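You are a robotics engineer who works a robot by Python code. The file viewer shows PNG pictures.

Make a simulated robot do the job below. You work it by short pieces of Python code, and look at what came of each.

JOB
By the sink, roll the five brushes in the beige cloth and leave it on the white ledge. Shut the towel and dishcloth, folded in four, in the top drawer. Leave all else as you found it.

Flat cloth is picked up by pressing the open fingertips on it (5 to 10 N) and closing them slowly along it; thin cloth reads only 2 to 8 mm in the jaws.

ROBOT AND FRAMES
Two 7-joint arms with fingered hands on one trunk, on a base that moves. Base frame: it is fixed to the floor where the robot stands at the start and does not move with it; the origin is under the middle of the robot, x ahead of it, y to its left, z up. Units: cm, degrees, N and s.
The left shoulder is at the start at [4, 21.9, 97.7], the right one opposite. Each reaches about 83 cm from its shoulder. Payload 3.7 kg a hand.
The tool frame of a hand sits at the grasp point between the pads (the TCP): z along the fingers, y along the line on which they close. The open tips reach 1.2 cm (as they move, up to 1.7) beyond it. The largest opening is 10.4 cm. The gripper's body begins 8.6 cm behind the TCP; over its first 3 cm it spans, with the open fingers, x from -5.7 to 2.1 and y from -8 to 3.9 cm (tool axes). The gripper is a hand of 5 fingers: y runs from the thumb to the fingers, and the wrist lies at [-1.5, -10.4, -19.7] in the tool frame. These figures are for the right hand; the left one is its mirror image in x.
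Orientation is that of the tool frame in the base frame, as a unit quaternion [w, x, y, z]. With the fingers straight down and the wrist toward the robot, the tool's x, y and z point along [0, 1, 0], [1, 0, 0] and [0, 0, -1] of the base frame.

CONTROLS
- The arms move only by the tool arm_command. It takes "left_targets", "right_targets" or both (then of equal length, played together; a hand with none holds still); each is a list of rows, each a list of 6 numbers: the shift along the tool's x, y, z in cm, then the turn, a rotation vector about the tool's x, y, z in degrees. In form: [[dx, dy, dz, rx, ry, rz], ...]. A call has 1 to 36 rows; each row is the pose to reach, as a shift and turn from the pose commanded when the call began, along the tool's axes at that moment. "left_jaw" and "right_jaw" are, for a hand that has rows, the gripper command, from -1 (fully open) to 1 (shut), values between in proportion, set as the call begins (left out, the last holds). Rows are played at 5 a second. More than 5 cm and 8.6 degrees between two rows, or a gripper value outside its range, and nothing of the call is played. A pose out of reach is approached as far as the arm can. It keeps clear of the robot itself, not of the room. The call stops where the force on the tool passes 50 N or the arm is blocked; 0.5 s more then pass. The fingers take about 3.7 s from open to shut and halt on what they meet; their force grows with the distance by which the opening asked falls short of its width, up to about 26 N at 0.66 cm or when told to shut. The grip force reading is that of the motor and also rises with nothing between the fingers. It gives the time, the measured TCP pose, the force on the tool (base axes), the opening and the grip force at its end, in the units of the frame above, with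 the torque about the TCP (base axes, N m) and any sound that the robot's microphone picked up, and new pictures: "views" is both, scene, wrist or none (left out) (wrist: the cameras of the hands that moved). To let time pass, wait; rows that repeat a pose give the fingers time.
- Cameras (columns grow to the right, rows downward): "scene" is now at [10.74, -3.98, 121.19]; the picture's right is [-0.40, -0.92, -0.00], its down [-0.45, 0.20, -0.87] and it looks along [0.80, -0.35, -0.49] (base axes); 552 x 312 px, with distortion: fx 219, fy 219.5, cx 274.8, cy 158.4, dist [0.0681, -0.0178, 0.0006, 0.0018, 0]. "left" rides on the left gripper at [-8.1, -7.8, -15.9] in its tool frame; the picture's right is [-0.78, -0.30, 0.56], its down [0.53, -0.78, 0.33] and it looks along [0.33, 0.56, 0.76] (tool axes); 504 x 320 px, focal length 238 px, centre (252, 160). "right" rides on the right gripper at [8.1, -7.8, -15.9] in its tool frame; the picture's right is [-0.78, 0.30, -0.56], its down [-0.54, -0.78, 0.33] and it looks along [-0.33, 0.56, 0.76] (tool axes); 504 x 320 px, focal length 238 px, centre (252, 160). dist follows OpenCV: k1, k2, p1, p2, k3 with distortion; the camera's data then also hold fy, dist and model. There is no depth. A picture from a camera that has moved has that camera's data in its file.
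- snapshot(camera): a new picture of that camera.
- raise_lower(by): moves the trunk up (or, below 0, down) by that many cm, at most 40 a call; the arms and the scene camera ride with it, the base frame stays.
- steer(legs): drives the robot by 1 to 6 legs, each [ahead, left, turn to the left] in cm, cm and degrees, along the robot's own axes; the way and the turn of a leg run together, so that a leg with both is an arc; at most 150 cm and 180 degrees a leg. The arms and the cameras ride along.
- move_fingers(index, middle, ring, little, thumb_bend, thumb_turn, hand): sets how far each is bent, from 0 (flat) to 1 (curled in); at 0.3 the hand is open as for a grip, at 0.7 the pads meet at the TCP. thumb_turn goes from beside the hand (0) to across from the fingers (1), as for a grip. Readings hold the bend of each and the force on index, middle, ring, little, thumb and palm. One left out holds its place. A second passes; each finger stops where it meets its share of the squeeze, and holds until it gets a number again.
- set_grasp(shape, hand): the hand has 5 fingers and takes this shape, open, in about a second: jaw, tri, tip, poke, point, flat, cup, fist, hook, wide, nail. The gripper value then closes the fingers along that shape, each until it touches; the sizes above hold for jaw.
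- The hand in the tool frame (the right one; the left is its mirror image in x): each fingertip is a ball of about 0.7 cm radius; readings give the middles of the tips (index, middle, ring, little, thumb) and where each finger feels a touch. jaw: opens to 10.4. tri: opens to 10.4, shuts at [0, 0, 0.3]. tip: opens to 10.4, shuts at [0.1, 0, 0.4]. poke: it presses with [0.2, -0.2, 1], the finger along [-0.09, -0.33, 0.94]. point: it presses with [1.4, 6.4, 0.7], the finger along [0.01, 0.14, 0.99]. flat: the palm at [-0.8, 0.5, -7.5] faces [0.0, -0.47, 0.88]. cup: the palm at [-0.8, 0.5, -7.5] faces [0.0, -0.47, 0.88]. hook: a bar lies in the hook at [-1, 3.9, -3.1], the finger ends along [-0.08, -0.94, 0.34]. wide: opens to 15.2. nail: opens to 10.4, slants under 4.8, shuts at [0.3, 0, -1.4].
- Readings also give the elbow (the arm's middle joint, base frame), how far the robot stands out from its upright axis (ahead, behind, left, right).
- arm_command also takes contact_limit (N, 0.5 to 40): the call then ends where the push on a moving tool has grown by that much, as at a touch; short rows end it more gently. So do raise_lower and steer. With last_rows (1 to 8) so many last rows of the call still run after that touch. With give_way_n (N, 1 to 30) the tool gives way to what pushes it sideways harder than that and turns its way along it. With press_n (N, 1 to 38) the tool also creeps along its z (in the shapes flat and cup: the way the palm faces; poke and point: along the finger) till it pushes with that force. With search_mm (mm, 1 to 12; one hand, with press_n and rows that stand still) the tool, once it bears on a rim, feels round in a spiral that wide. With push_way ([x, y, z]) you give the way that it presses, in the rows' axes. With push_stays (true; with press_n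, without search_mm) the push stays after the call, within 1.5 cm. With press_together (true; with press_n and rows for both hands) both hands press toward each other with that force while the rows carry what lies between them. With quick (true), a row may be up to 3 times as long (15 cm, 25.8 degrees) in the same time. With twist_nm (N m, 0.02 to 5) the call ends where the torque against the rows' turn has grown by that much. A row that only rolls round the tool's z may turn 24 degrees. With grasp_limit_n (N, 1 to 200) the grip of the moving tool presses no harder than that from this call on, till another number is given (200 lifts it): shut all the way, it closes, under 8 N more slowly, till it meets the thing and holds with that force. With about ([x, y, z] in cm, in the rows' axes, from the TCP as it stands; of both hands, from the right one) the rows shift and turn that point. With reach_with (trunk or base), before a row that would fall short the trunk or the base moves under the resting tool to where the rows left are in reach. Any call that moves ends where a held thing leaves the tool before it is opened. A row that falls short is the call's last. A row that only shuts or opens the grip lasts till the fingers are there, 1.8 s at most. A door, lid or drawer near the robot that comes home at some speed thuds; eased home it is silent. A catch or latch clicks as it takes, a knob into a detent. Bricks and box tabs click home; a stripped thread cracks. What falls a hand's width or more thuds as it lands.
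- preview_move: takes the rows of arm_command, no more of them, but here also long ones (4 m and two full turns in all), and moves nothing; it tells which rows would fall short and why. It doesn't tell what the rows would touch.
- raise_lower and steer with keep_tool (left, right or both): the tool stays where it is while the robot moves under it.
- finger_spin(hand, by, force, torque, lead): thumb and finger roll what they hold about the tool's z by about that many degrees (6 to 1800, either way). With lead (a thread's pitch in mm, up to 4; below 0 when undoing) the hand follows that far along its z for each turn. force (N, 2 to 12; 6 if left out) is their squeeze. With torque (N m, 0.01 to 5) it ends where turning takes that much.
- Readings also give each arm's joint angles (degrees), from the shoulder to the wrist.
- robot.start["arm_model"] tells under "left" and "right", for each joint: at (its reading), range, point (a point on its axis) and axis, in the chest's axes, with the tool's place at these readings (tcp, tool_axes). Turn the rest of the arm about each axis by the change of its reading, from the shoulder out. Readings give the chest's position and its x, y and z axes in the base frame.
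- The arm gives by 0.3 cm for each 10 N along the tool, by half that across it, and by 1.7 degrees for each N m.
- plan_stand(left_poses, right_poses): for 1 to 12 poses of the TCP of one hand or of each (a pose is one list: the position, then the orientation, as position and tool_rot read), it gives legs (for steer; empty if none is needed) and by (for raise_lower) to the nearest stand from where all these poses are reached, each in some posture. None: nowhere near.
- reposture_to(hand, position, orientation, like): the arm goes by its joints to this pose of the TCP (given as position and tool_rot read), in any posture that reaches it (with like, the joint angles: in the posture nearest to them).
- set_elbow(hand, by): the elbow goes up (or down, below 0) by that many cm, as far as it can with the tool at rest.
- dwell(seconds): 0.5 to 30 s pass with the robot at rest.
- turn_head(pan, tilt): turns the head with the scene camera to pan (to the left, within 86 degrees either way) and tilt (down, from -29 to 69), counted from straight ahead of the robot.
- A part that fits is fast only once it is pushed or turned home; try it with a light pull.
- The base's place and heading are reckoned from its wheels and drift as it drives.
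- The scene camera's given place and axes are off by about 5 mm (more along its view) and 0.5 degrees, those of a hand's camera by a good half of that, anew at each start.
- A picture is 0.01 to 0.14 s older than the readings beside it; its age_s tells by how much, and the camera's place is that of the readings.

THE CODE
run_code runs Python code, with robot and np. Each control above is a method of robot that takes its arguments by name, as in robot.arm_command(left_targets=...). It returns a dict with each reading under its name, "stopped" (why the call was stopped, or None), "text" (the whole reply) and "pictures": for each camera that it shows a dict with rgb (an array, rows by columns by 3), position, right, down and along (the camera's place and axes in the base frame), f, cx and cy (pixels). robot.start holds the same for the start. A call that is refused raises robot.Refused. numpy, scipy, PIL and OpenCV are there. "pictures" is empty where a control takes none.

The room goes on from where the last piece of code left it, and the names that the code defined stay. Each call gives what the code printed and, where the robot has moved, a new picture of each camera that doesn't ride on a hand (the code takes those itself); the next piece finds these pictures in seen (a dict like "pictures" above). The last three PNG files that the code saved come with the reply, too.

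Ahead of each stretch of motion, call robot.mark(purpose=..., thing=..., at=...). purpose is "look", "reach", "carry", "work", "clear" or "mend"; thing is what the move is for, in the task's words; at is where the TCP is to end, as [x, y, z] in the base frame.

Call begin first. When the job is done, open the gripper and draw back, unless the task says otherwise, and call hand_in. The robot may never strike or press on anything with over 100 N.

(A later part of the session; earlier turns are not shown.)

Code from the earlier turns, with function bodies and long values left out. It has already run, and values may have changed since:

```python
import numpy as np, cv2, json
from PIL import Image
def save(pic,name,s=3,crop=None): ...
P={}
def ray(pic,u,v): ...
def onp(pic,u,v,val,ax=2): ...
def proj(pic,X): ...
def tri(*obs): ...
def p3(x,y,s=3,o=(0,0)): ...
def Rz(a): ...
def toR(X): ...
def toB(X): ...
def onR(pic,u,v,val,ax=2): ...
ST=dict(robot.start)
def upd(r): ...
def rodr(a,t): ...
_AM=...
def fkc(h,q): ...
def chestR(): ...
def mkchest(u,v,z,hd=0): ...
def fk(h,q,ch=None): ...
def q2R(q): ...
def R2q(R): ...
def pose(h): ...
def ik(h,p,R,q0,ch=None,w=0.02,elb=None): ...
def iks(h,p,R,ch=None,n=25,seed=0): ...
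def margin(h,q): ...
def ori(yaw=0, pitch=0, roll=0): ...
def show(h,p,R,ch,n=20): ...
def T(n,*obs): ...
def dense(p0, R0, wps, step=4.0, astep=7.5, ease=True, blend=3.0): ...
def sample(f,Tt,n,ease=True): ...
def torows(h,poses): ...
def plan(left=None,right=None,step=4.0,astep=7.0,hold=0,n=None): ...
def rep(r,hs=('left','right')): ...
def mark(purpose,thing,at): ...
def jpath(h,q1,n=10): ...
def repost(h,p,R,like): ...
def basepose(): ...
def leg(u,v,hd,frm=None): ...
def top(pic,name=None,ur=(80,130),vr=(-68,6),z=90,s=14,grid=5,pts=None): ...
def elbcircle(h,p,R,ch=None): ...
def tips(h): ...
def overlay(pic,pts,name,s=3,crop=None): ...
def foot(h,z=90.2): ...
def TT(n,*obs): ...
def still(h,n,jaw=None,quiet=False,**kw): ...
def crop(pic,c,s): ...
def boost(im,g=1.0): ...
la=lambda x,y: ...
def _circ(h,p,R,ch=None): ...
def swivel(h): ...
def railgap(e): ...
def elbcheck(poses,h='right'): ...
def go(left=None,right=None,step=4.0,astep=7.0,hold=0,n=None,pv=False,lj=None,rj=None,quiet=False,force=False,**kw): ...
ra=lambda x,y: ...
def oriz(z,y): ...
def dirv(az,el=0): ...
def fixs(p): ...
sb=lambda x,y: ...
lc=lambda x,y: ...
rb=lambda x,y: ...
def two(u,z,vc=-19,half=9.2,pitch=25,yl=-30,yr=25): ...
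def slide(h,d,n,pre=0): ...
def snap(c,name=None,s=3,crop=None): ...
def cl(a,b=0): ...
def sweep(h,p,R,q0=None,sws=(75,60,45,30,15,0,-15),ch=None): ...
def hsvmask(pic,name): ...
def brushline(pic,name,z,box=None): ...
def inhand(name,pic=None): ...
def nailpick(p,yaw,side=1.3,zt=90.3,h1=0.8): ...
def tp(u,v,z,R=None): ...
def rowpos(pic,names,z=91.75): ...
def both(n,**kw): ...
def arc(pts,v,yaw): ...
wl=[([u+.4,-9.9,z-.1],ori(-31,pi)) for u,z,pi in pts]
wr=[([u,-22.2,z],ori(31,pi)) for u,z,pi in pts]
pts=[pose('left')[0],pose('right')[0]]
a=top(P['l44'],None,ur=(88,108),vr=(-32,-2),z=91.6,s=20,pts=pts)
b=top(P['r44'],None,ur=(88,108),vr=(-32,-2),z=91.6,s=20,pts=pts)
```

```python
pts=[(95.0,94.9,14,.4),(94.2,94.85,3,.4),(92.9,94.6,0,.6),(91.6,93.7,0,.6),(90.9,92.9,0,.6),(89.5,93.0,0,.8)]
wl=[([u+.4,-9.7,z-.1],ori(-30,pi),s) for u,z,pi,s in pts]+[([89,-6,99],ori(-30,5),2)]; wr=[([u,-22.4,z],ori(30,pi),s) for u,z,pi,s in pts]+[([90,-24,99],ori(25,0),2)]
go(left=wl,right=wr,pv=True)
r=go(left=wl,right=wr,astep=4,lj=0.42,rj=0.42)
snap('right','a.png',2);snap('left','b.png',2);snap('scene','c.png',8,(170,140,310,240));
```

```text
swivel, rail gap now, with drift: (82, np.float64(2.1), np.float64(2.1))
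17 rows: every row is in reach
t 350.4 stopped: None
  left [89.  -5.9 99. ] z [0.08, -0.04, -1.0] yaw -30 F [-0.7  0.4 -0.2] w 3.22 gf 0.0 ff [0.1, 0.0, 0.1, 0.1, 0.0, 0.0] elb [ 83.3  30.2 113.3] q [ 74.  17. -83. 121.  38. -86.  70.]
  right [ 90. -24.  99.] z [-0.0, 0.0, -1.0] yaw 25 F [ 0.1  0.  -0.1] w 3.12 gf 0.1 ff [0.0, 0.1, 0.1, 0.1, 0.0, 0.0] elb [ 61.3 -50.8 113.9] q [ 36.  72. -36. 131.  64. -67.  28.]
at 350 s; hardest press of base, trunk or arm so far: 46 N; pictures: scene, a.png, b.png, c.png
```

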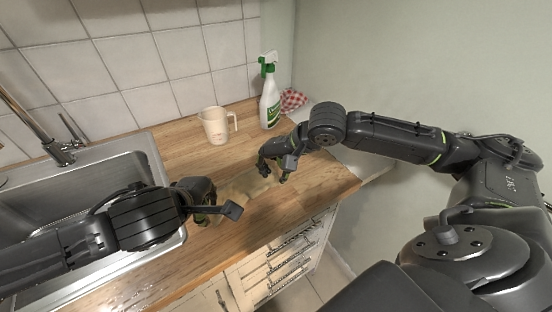

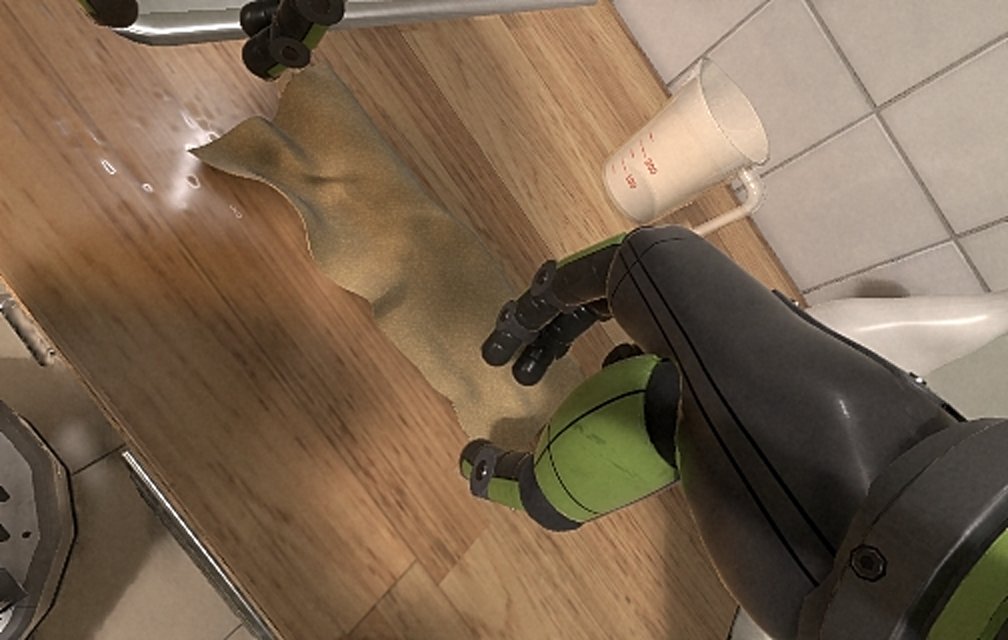

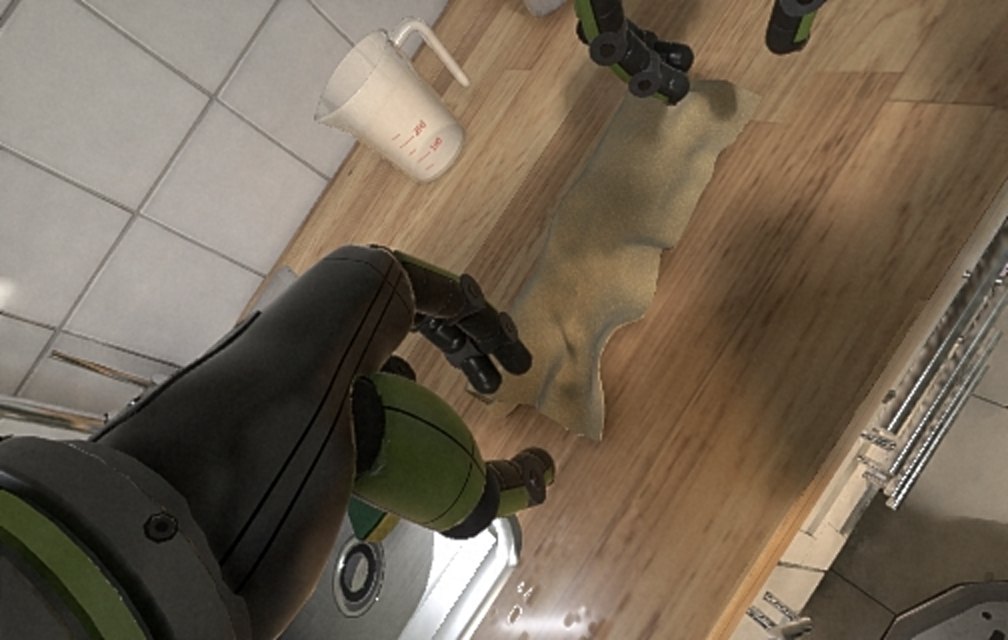

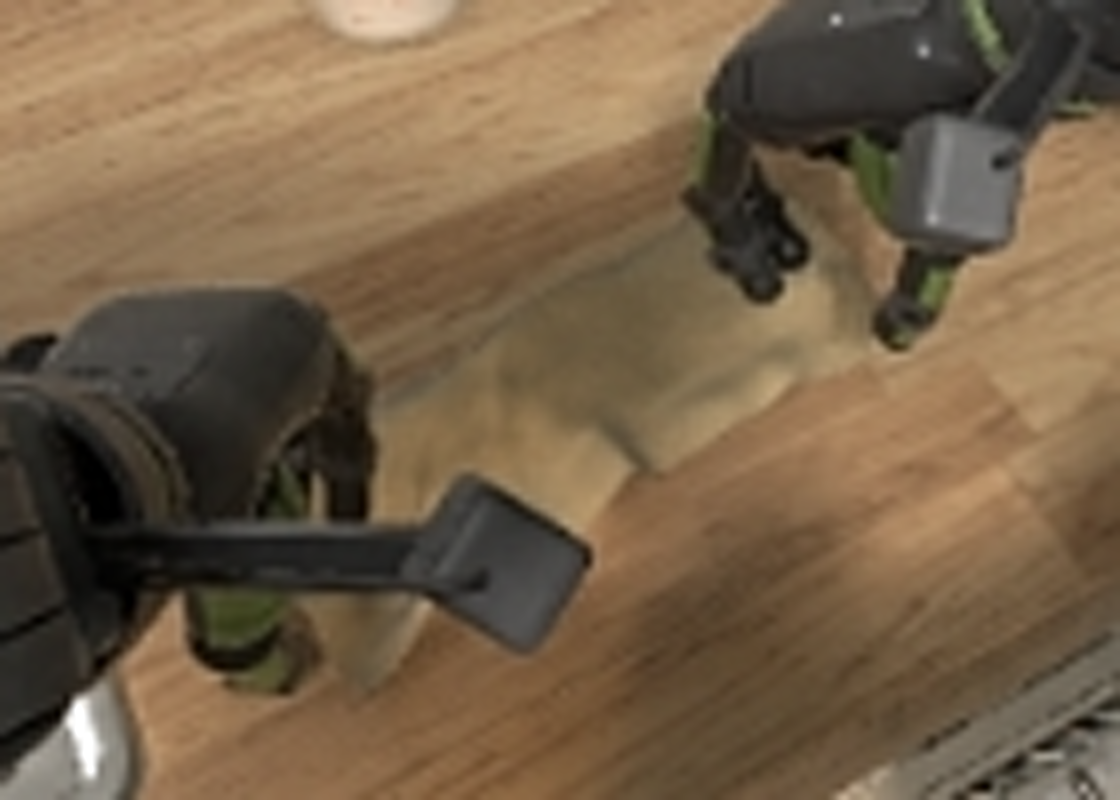

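```python
print(pose('left'),pose('right'))
```

```text
(array([89. , -5.9, 99. ]), array([[ 0.5,  0.9,  0.1],
       [ 0.9, -0.5, -0. ],
       [ 0. ,  0.1, -1. ]])) (array([ 90., -24.,  99.]), array([[-0.4,  0.9, -0. ],
       [ 0.9,  0.4,  0. ],
       [ 0. ,  0. , -1. ]]))
at 350 s; hardest press of base, trunk or arm so far: 46 N; pictures: none, as the robot has not moved
```

```python
S=snap('scene','a.png',3); L=snap('left','b.png',3); R_=snap('right','c.png',3)
P['s63'],P['l63'],P['r63']=S,L,R_
```

```text
at 350 s; hardest press of base, trunk or arm so far: 46 N; pictures: a.png, b.png, c.png
```

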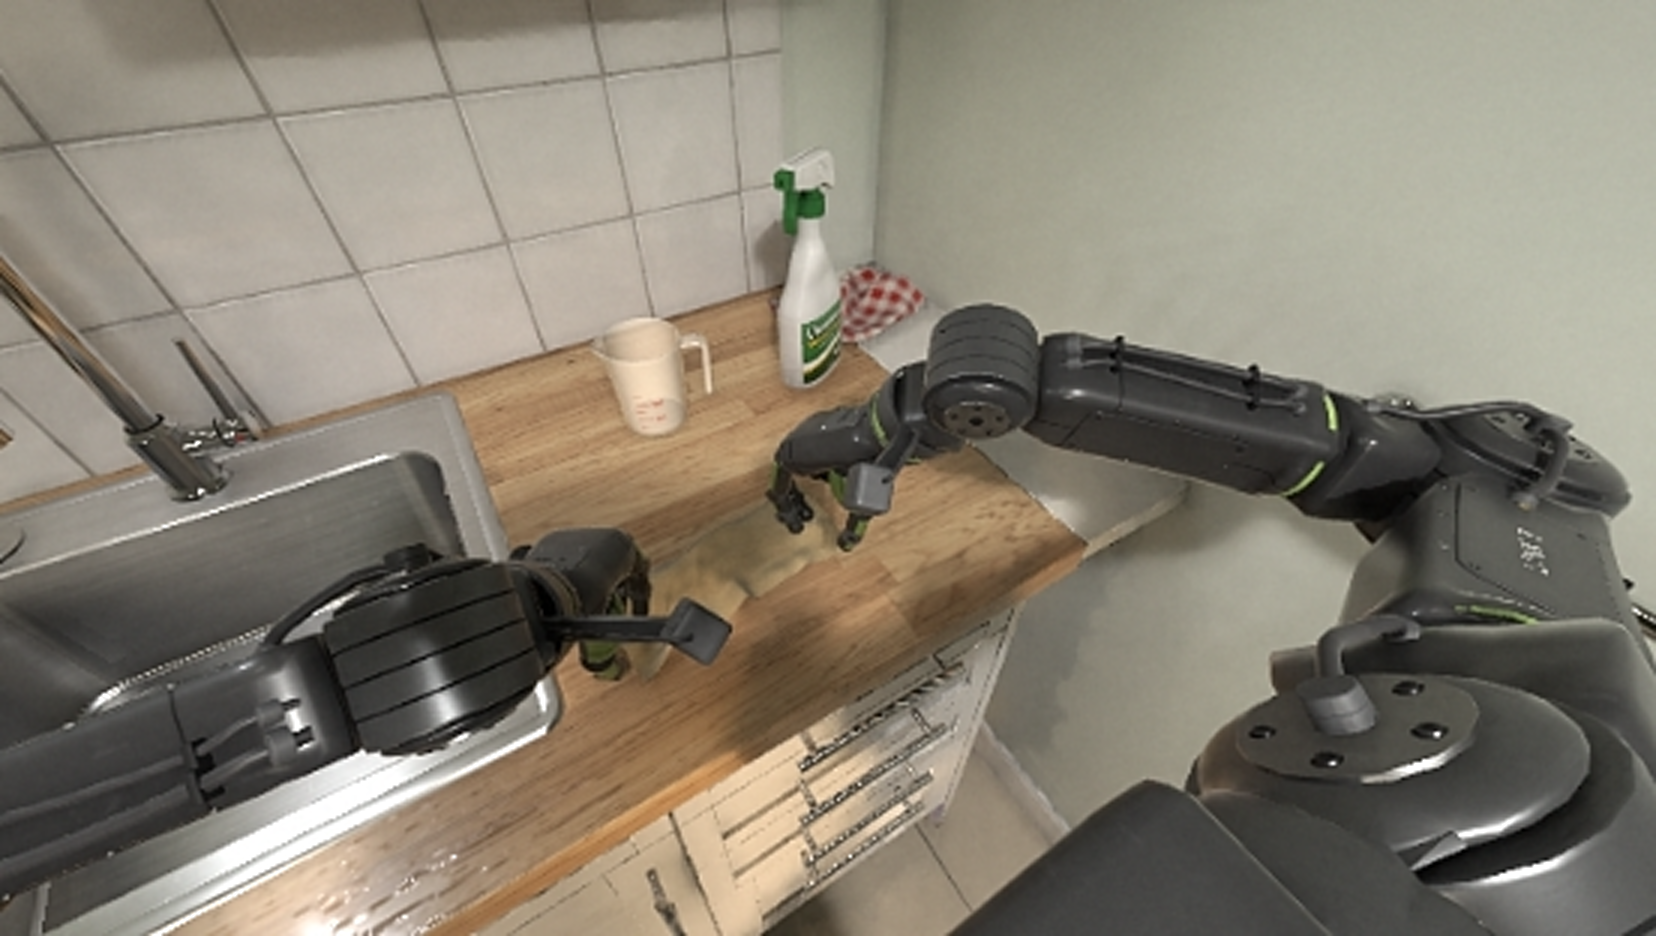

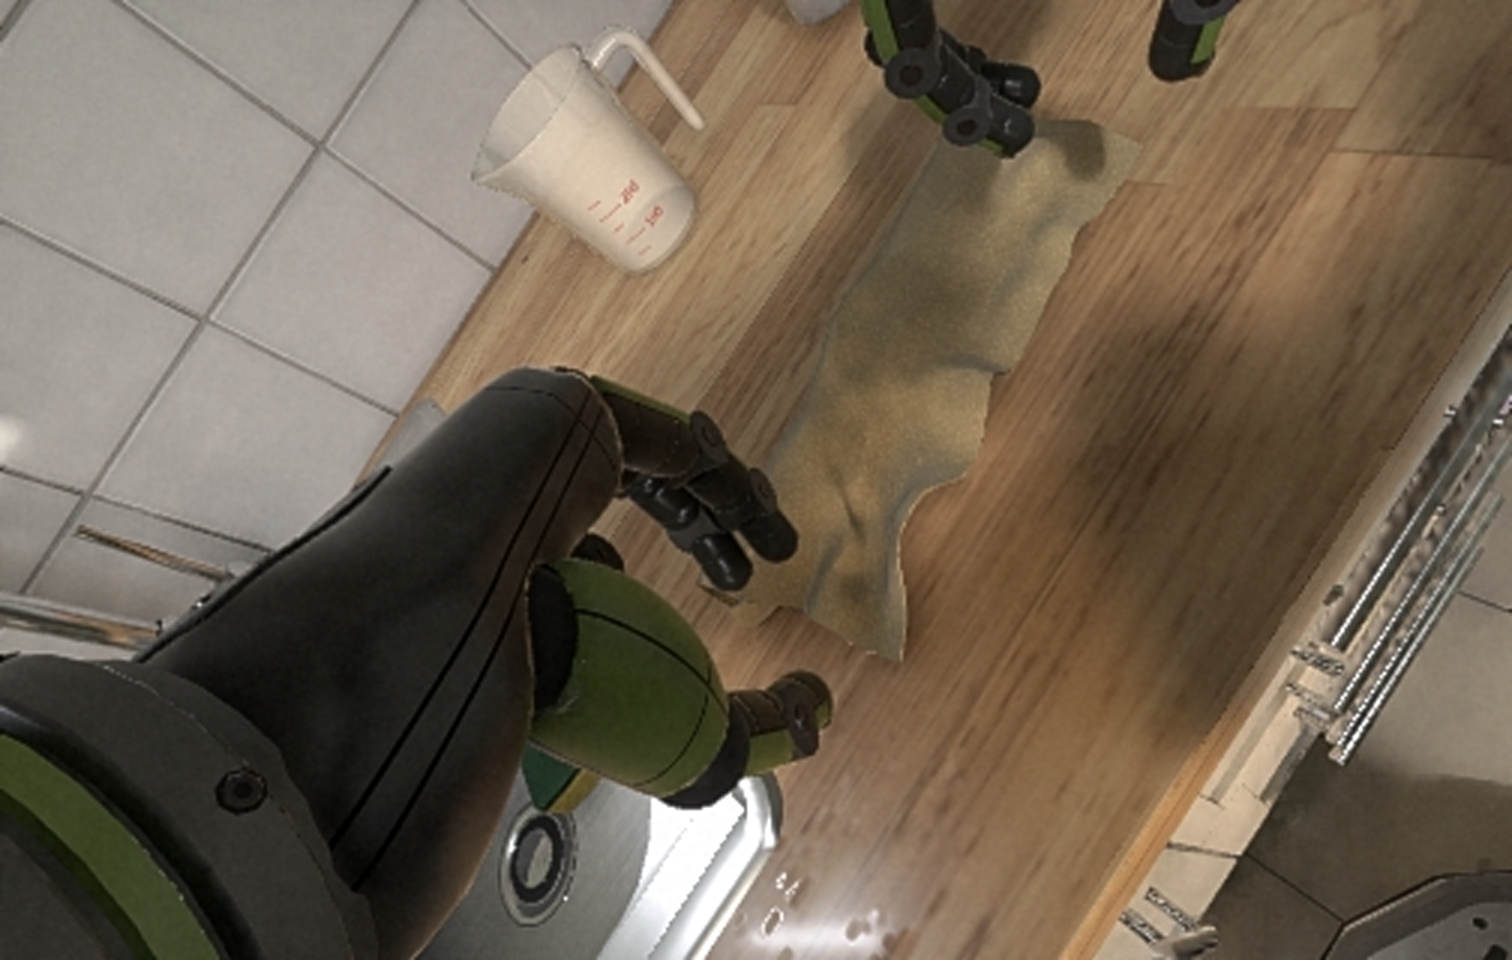

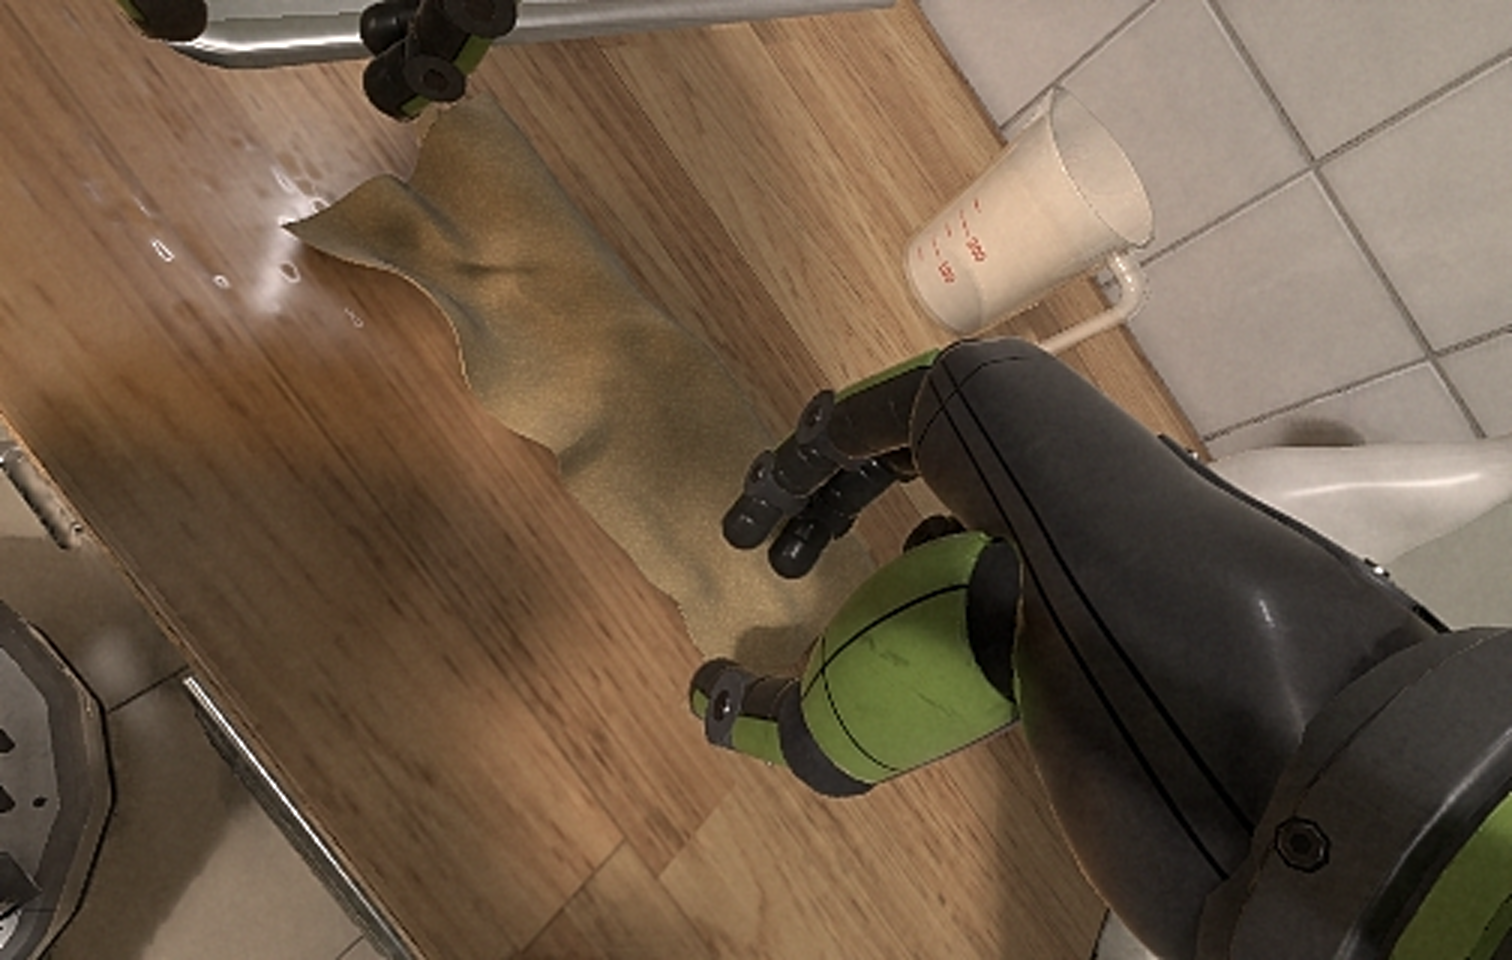

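```python
ims=[]
for z in (91.3,93.5):
    ims.append(np.hstack([top(p,None,(85,106),(-33,1),z,22) for p in (L,R_)]))
Image.fromarray(np.vstack(ims)).save('a.png')
top(S,'b.png',(85,106),(-33,1),92.5,30)
```

```text
at 350 s; hardest press of base, trunk or arm so far: 46 N; pictures: a.png, b.png
```

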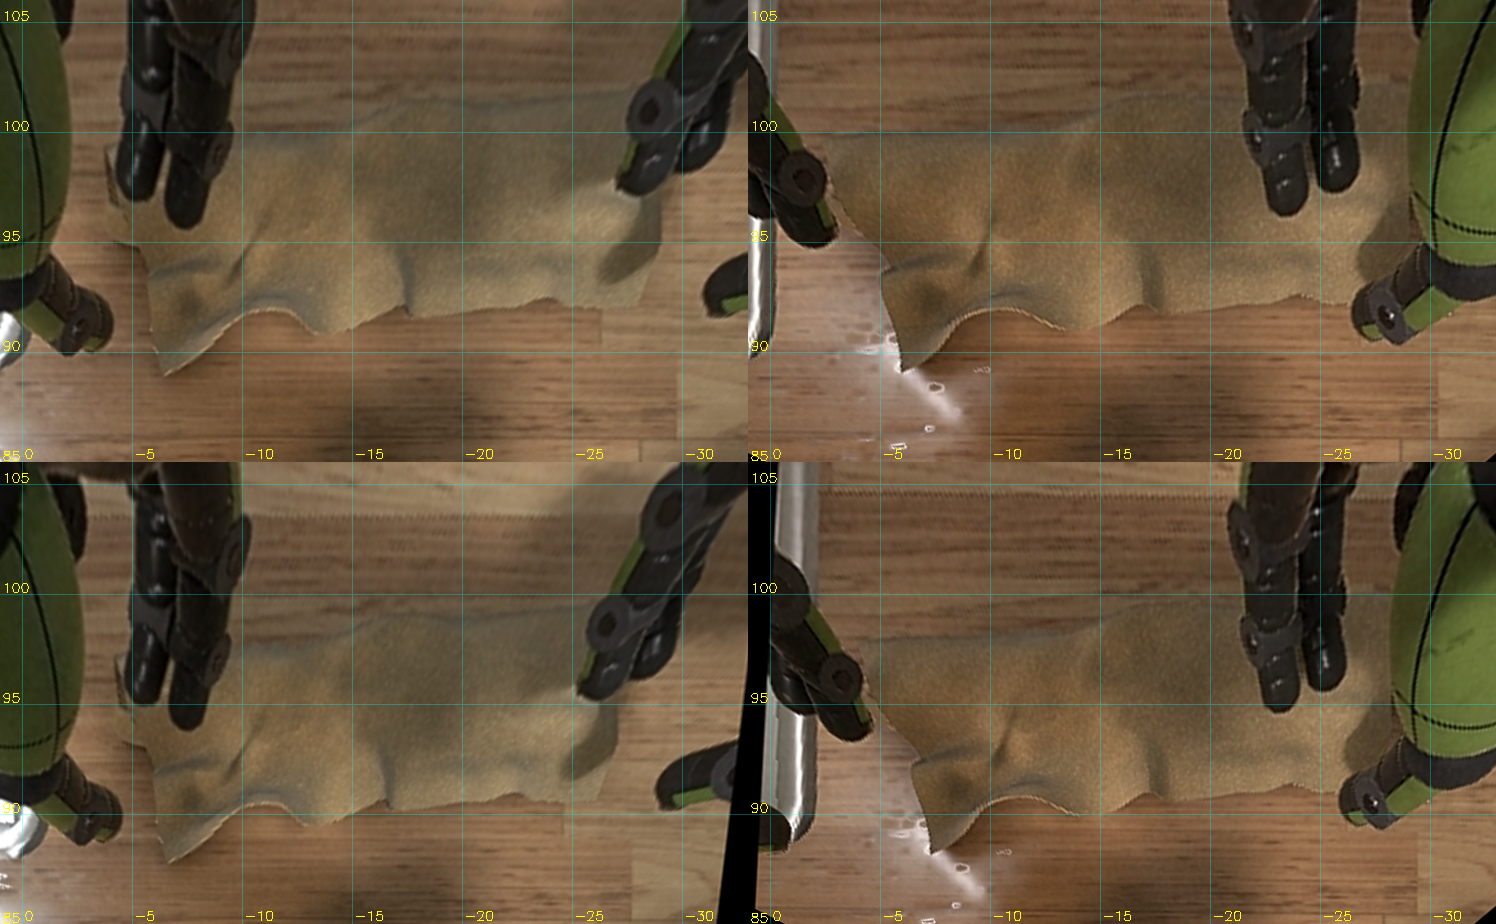

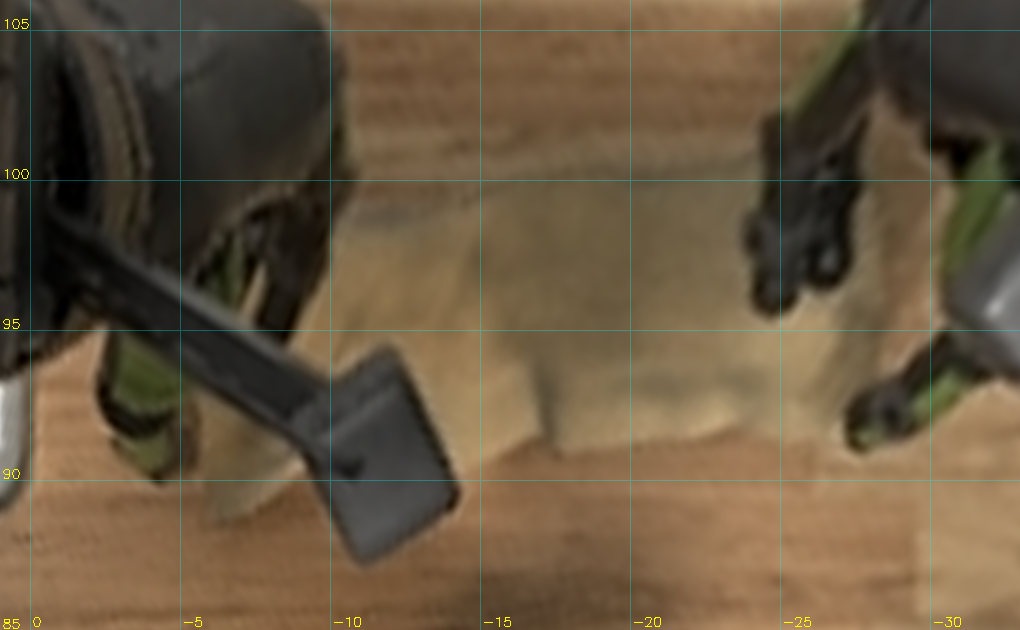

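```python
print(_AM['right']['rng'].tolist())
print('grasp'); sweep('right',[97,-15.7,92.3],ori(0,0),sws=(80,60,45,30,15))
print('grasp p15'); sweep('right',[97,-15.7,92.3],ori(0,15),sws=(80,60,45,30,15))
for v,z in ((1,121.6),(-9,121.6),(-9,112),(1,112)):
    print('place base v',v,z); sweep('right',[97,-56.5,92.6],ori(-88,0),sws=(75,60,45,30,15,0,-15),ch=mkchest(49.4,v,z))
print(chestR())
```

```text
[[-66.0, 170.0], [-23.0, 147.0], [-147.0, 147.0], [2.0, 144.0], [-164.0, 164.0], [-115.0, 115.0], [-172.0, 172.0]]
grasp
  sw 80 [ 63.  49. -77. 119.  36. -78.  71.] elb [ 73.9 -43.7 112. ] gap 8.7 err 0.0
  sw 60 [ 42.  42. -51. 119.  29. -88.  56.] elb [ 71.2 -41.  104.1] gap 11.0 err 0.0
  sw 45 [ 31.  33. -36. 119.  22. -93.  44.] elb [ 69.3 -37.2  99.1] gap 16.1 err 0.0
  sw 30 [ 24.  22. -25. 119.  14. -98.  32.] elb [ 67.6 -32.1  95.2] gap 22.2 err 0.0
  sw 15 [  20.   10.  -15.  119.    5. -100.   18.] elb [ 66.2 -26.2  92.8] gap 28.7 err 0.0
grasp p15
  sw 80 [ 56.  52. -79. 126.  13. -76.  80.] elb [ 71.5 -44.7 110. ] gap 7.2 err 0.0
  sw 60 [ 33.  44. -51. 126.   9. -79.  62.] elb [ 67.6 -42.1 102.2] gap 10.4 err 0.0
  sw 45 [ 21.  35. -36. 126.   5. -81.  48.] elb [ 64.8 -38.3  97.3] gap 15.8 err 0.0
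  sw 30 [ 13.  24. -25. 126.   1. -82.  34.] elb [ 62.3 -33.1  93.5] gap 22.1 err 0.0
  sw 15 [  9.  12. -16. 126.  -2. -82.  20.] elb [ 60.4 -27.   91.1] gap 28.7 err 0.0
place base v 1 121.6
  sw 75 [ 48.  63. -46.  78.  35. -95.  94.] elb [ 65.8 -48.5 112.2] gap 4.2 err 0.0
  sw 60 [  37.   55.  -25.   78.   22. -100.   85.] elb [ 66.1 -46.5 108. ] gap 5.2 err 0.0
  sw 45 [  33.   47.  -10.   78.    9. -102.   76.] elb [ 66.9 -43.8 104.3] gap 8.3 err 0.0
  sw 30 [  32.   38.    3.   78.   -4. -103.   66.] elb [ 68.4 -40.3 101.6] gap 12.3 err 0.0
  sw 15 [  34.   29.   14.   78.  -18. -101.   56.] elb [ 70.3 -36.5  99.8] gap 16.5 err 0.0
  sw 0 [ 37.  20.  24.  78. -30. -97.  47.] elb [ 72.6 -32.5  99.2] gap 20.4 err 0.0
  sw -15 [ 42.  12.  35.  78. -42. -91.  39.] elb [ 75.1 -28.6  99.8] gap 24.1 err 0.0
place base v -9 121.6
  sw 75 [  51.   59.  -53.   91.   36. -106.  108.] elb [ 67.9 -57.2 111.4] gap -2.9 err 0.0
  sw 60 [  39.   51.  -32.   91.   23. -112.   97.] elb [ 67.6 -54.9 106.6] gap -3.1 err 0.0
  sw 45 [  33.   42.  -17.   91.    8. -115.   86.] elb [ 68.  -51.6 102.5] gap 1.7 err 0.0
  sw 30 [  31.   32.   -4.   91.   -7. -115.   74.] elb [ 68.8 -47.4  99.3] gap 6.9 err 0.0
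  sw 15 [  31.   21.    6.   91.  -22. -112.   62.] elb [ 70.1 -42.6  97.3] gap 12.0 err 0.0
  sw 0 [  33.   11.   17.   91.  -35. -107.   52.] elb [ 71.8 -37.6  96.6] gap 16.7 err 0.0
  sw -15 [ 37.   2.  27.  91. -47. -99.  43.] elb [ 73.7 -32.7  97.3] gap 20.9 err 0.0
place base v -9 112
  sw 75 [  67.   62.  -59.   94.   44. -115.  104.] elb [ 68.8 -58.  106.7] gap -6.1 err 0.0
  sw 60 [  53.   55.  -36.   94.   29. -122.   94.] elb [ 69.6 -56.1 101.7] gap -0.8 err 0.0
  sw 45 [  45.   45.  -19.   94.   12. -126.   81.] elb [ 70.8 -53.   97.4] gap 4.5 err 0.0
  sw 30 [  42.   35.   -6.   94.   -6. -126.   67.] elb [ 72.3 -48.9  94. ] gap 9.5 err 0.0
  sw 15 [  42.   25.    4.   94.  -23. -123.   54.] elb [ 74.  -44.2  91.9] gap 14.2 err 0.0
  sw 0 [  44.   14.   14.   94.  -39. -117.   43.] elb [ 75.9 -39.1  91.2] gap 18.5 err 0.0
  sw -15 [  47.    4.   24.   94.  -52. -109.   34.] elb [ 77.7 -34.   91.9] gap 22.4 err 0.0
place base v 1 112
  sw 75 [  65.   67.  -55.   81.   41. -103.   90.] elb [ 66.3 -49.4 107.4] gap 2.3 err 0.0
  sw 60 [  51.   60.  -31.   81.   28. -109.   82.] elb [ 67.3 -47.9 103. ] gap 4.7 err 0.0
  sw 45 [  45.   51.  -14.   81.   13. -112.   72.] elb [ 68.8 -45.4  99.2] gap 8.6 err 0.0
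  sw 30 [  43.   42.   -1.   81.   -2. -113.   61.] elb [ 70.8 -42.2  96.3] gap 12.9 err 0.0
  sw 15 [  44.   33.   10.   81.  -17. -112.   50.] elb [ 73.1 -38.4  94.4] gap 17.1 err 0.0
  sw 0 [  47.   24.   21.   81.  -32. -107.   40.] elb [ 75.6 -34.3  93.8] gap 21.0 err 0.0
  sw -15 [  51.   16.   31.   81.  -45. -101.   32.] elb [ 78.  -30.3  94.4] gap 24.6 err 0.0
(array([ 49.8,   0.7, 121.6]), array([[ 1., -0.,  0.],
       [ 0.,  1., -0.],
       [-0.,  0.,  1.]]))
at 350 s; hardest press of base, trunk or arm so far: 46 N; pictures: none, as the robot has not moved
```

```python
mark('reach','roll of brushes in the beige cloth',[97,-15.8,92.4])
upd(robot.set_grasp(shape='jaw',hand='right'))
r=go(left=[([86,3,104],ori(-25,10)),([81,15,109],ori(-15,20))],right=[([92,-22,100],ori(17,0)),([97,-15.8,97],ori(2,0))],rj=-0.65,step=3.5)
R_=snap('right','b.png',3); S=snap('scene','a.png',3)
print(tips('right'))
top(R_,'c.png',(85,106),(-33,1),92.5,30)
```

```text
Traceback (most recent call last):
  File "code99", line 3, in <module>
    r=go(left=[([86,3,104],ori(-25,10)),([81,15,109],ori(-15,20))],right=[([92,-22,100],ori(17,0)),([97,-15.8,97],ori(2,0))],rj=-0.65,step=3.5)
  File "code30", line 35, in go
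    if not t.startswith('every row') and not force: raise RuntimeError('not in reach; nothing moved: '+r['text'][:700])
                                                    ^^^^^^^^^^^^^^^^^^^^^^^^^^^^^^^^^^^^^^^^^^^^^^^^^^^^^^^^^^^^^^^^^^^
RuntimeError: not in reach; nothing moved: left hand would fall short: row 5, 6, 7, 8, 9 (row 5: joint 4 at its end (1 is at the shoulder); short by 1.8 cm and 2.0 degrees; the last pose is in reach with the trunk moved by -20.0 cm; with reach_with the robot looks for a place from which the rows are in reach)
left fingertips at the last pose, as now bent (base frame): [[84.0, 0.9, 109.4], [84.7, 2.5, 109.4], [81.0, 5.9, 114.0], [81.2, 7.0, 114.6], [80.4, 3.4, 107.9]]
right fingertips at the last pose, as now bent (base frame): [[99.4, -30.3, 96.8], [99.2, -32.0, 96.7], [98.4, -33.5, 96.9], [97.8, -35.2, 98.5], [87.7, -29.6, 96.8]]
at 351 s; hardest press of base, trunk or arm so far: 46 N; pictures: scene
```

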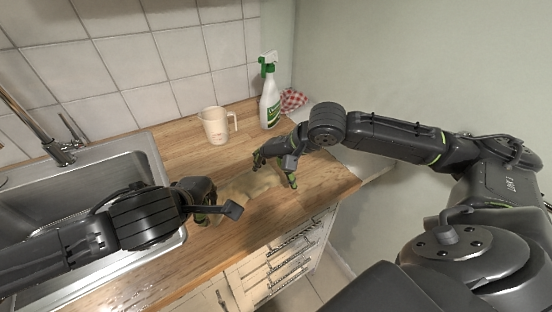

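```python
r=go(left=[([90,2,102],ori(-25,8)),([92,13,103],ori(-18,10))],right=[([92,-22,100],ori(17,0)),([97,-15.8,97],ori(2,0))],rj=-0.65,step=3.5)
R_=snap('right','b.png',3); S=snap('scene','a.png',3)
print(tips('right'))
top(R_,'c.png',(85,106),(-33,1),92.5,30)
```

```text
t 353.6 stopped: None
  left [ 92.   13.1 103.1] z [0.17, -0.06, -0.98] yaw -18 F [-0.9 -0.1 -0.8] w 3.22 gf 0.1 ff [0.0, 0.1, 0.0, 0.0, 0.1, 0.0] elb [ 73.2  47.2 116.6] q [ 74.  54. -75. 137.  43. -77.  66.]
  right [ 97.  -15.7  97. ] z [0.0, 0.0, -1.0] yaw 2 F [ 0.1 -0.2 -0.1] w 8.68 gf 0.1 ff [0.0, 0.0, 0.0, 0.1, 0.0, 0.1] elb [ 72.6 -41.  105.9] q [ 47.  42. -48. 122.  36. -93.  54.]
[[102.1 -14.8  96.5]
 [102.1 -16.6  96.6]
 [102.2 -18.2  97. ]
 [102.1 -19.8  98.6]
 [ 92.  -15.9  96.7]]
at 354 s; hardest press of base, trunk or arm so far: 46 N; pictures: scene, b.png, a.png, c.png
```

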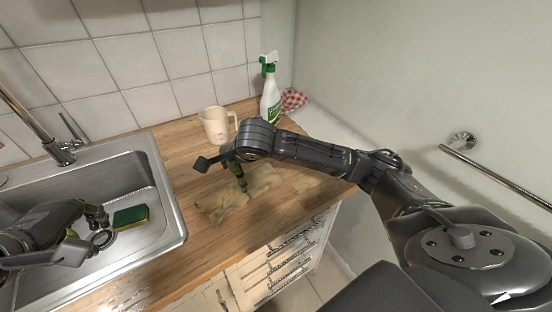

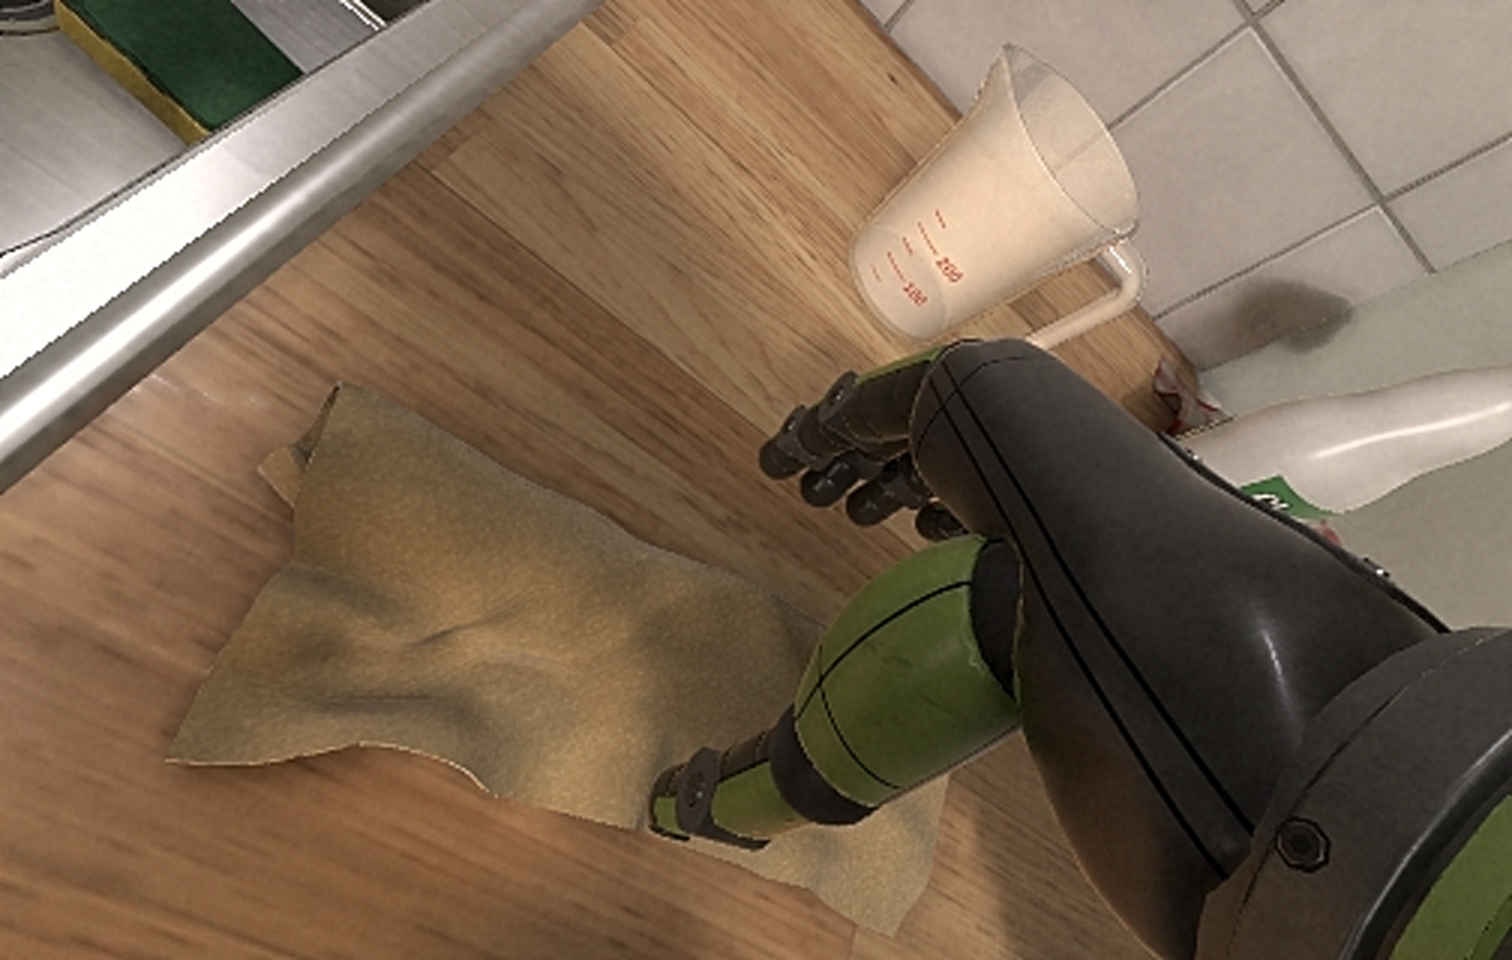

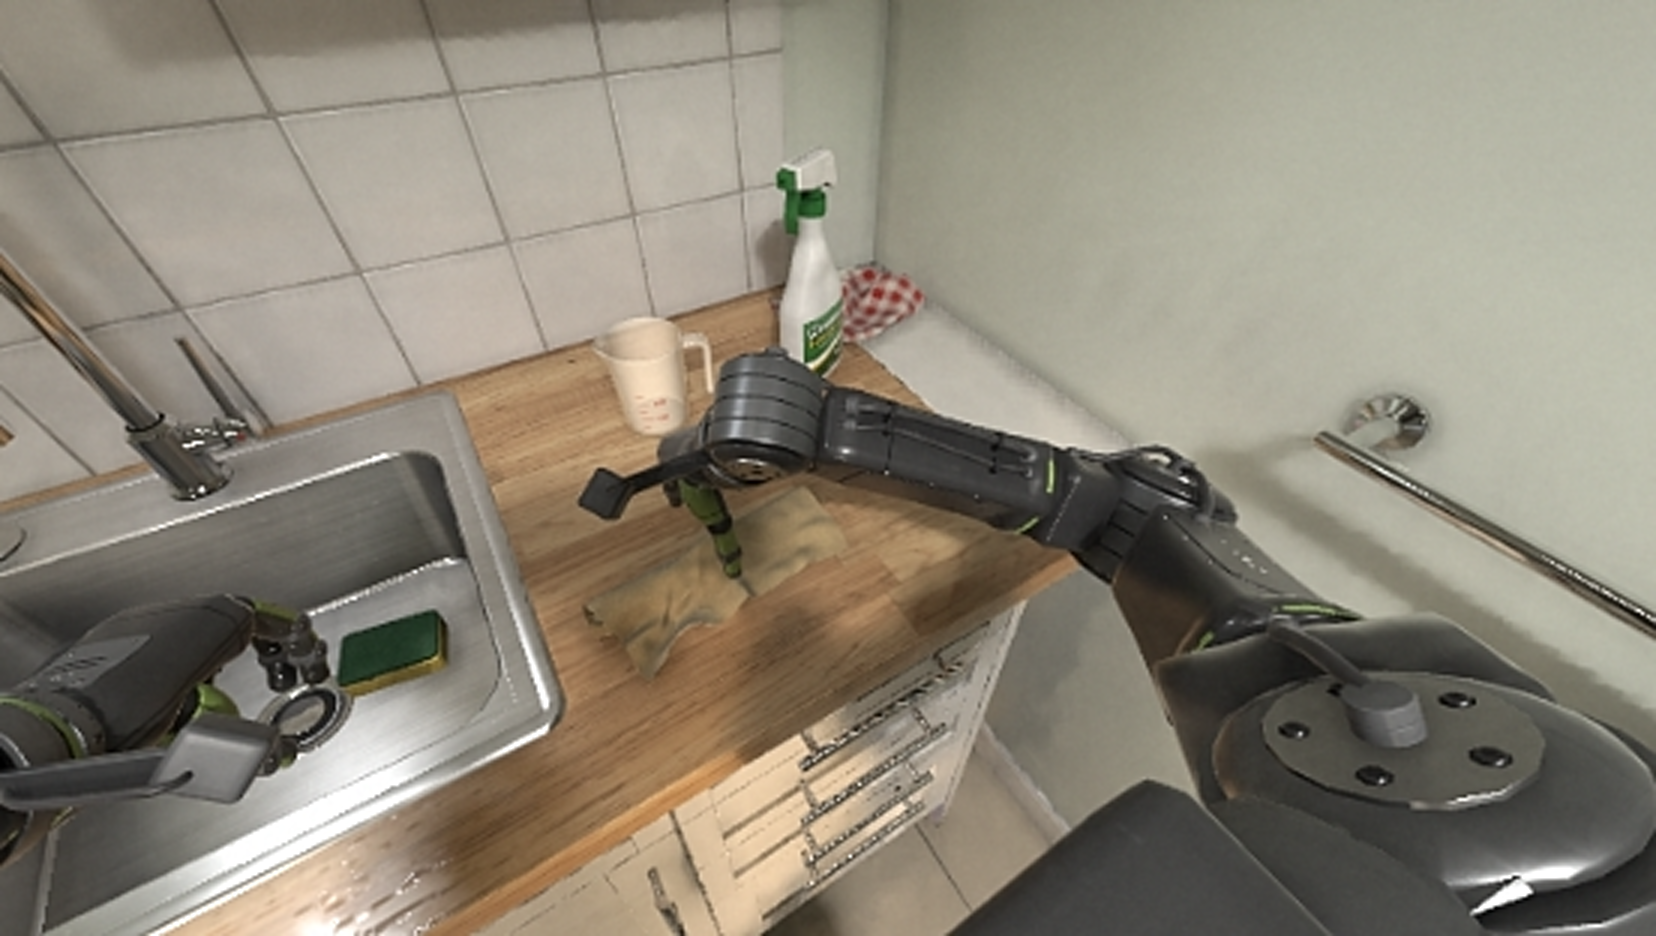

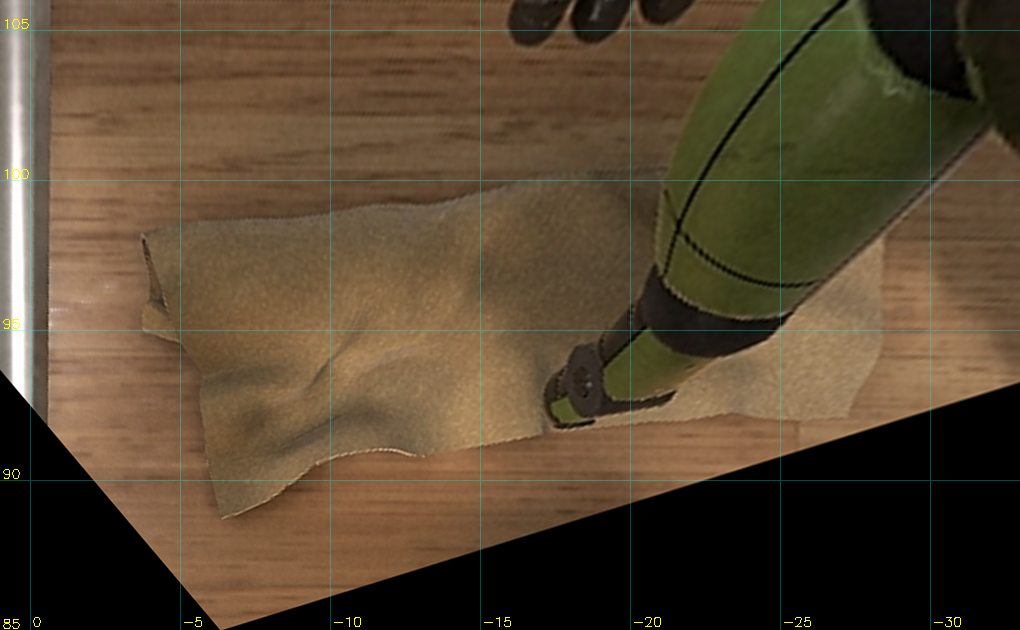

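```python
r=go(right=[([97.0,-15.7,92.5],ori(3,0))],rj=-0.52,step=1.6,contact_limit=5)
r=still('right',9,jaw=1,grasp_limit_n=8)
print(tips('right'))
R_=snap('right','b.png',3); S=snap('scene','a.png',4,(170,110,330,250)); L=snap('left','c.png',3)
```

```text
t 356.4 stopped: None
  right [ 97.  -15.8  92.6] z [-0.0, 0.0, -1.0] yaw 3 F [ 0.1 -0.1  0.2] w 7.92 gf 0.0 ff [0.0, 0.0, 0.1, 0.1, 0.1, 0.0] elb [ 70.9 -41.6 104.7] q [ 42.  43. -51. 120.  31. -86.  54.]
t 361.0 stopped: None
  right [ 97.1 -15.8  93. ] z [0.01, 0.0, -1.0] yaw 3 F [ 0.  -0.3  6.8] w 1.58 gf 5.0 ff [0.8, 0.4, 0.0, 0.0, 3.7, 0.0] elb [ 71.  -41.5 104.8] q [ 43.  43. -51. 120.  31. -86.  54.]
[[ 98.3 -15.1  92.4]
 [ 98.3 -16.8  92.6]
 [ 97.8 -18.5  92.9]
 [ 98.  -20.   94.2]
 [ 94.3 -15.9  92.6]]
at 361 s; hardest press of base, trunk or arm so far: 46 N; pictures: scene, b.png, a.png, c.png
```

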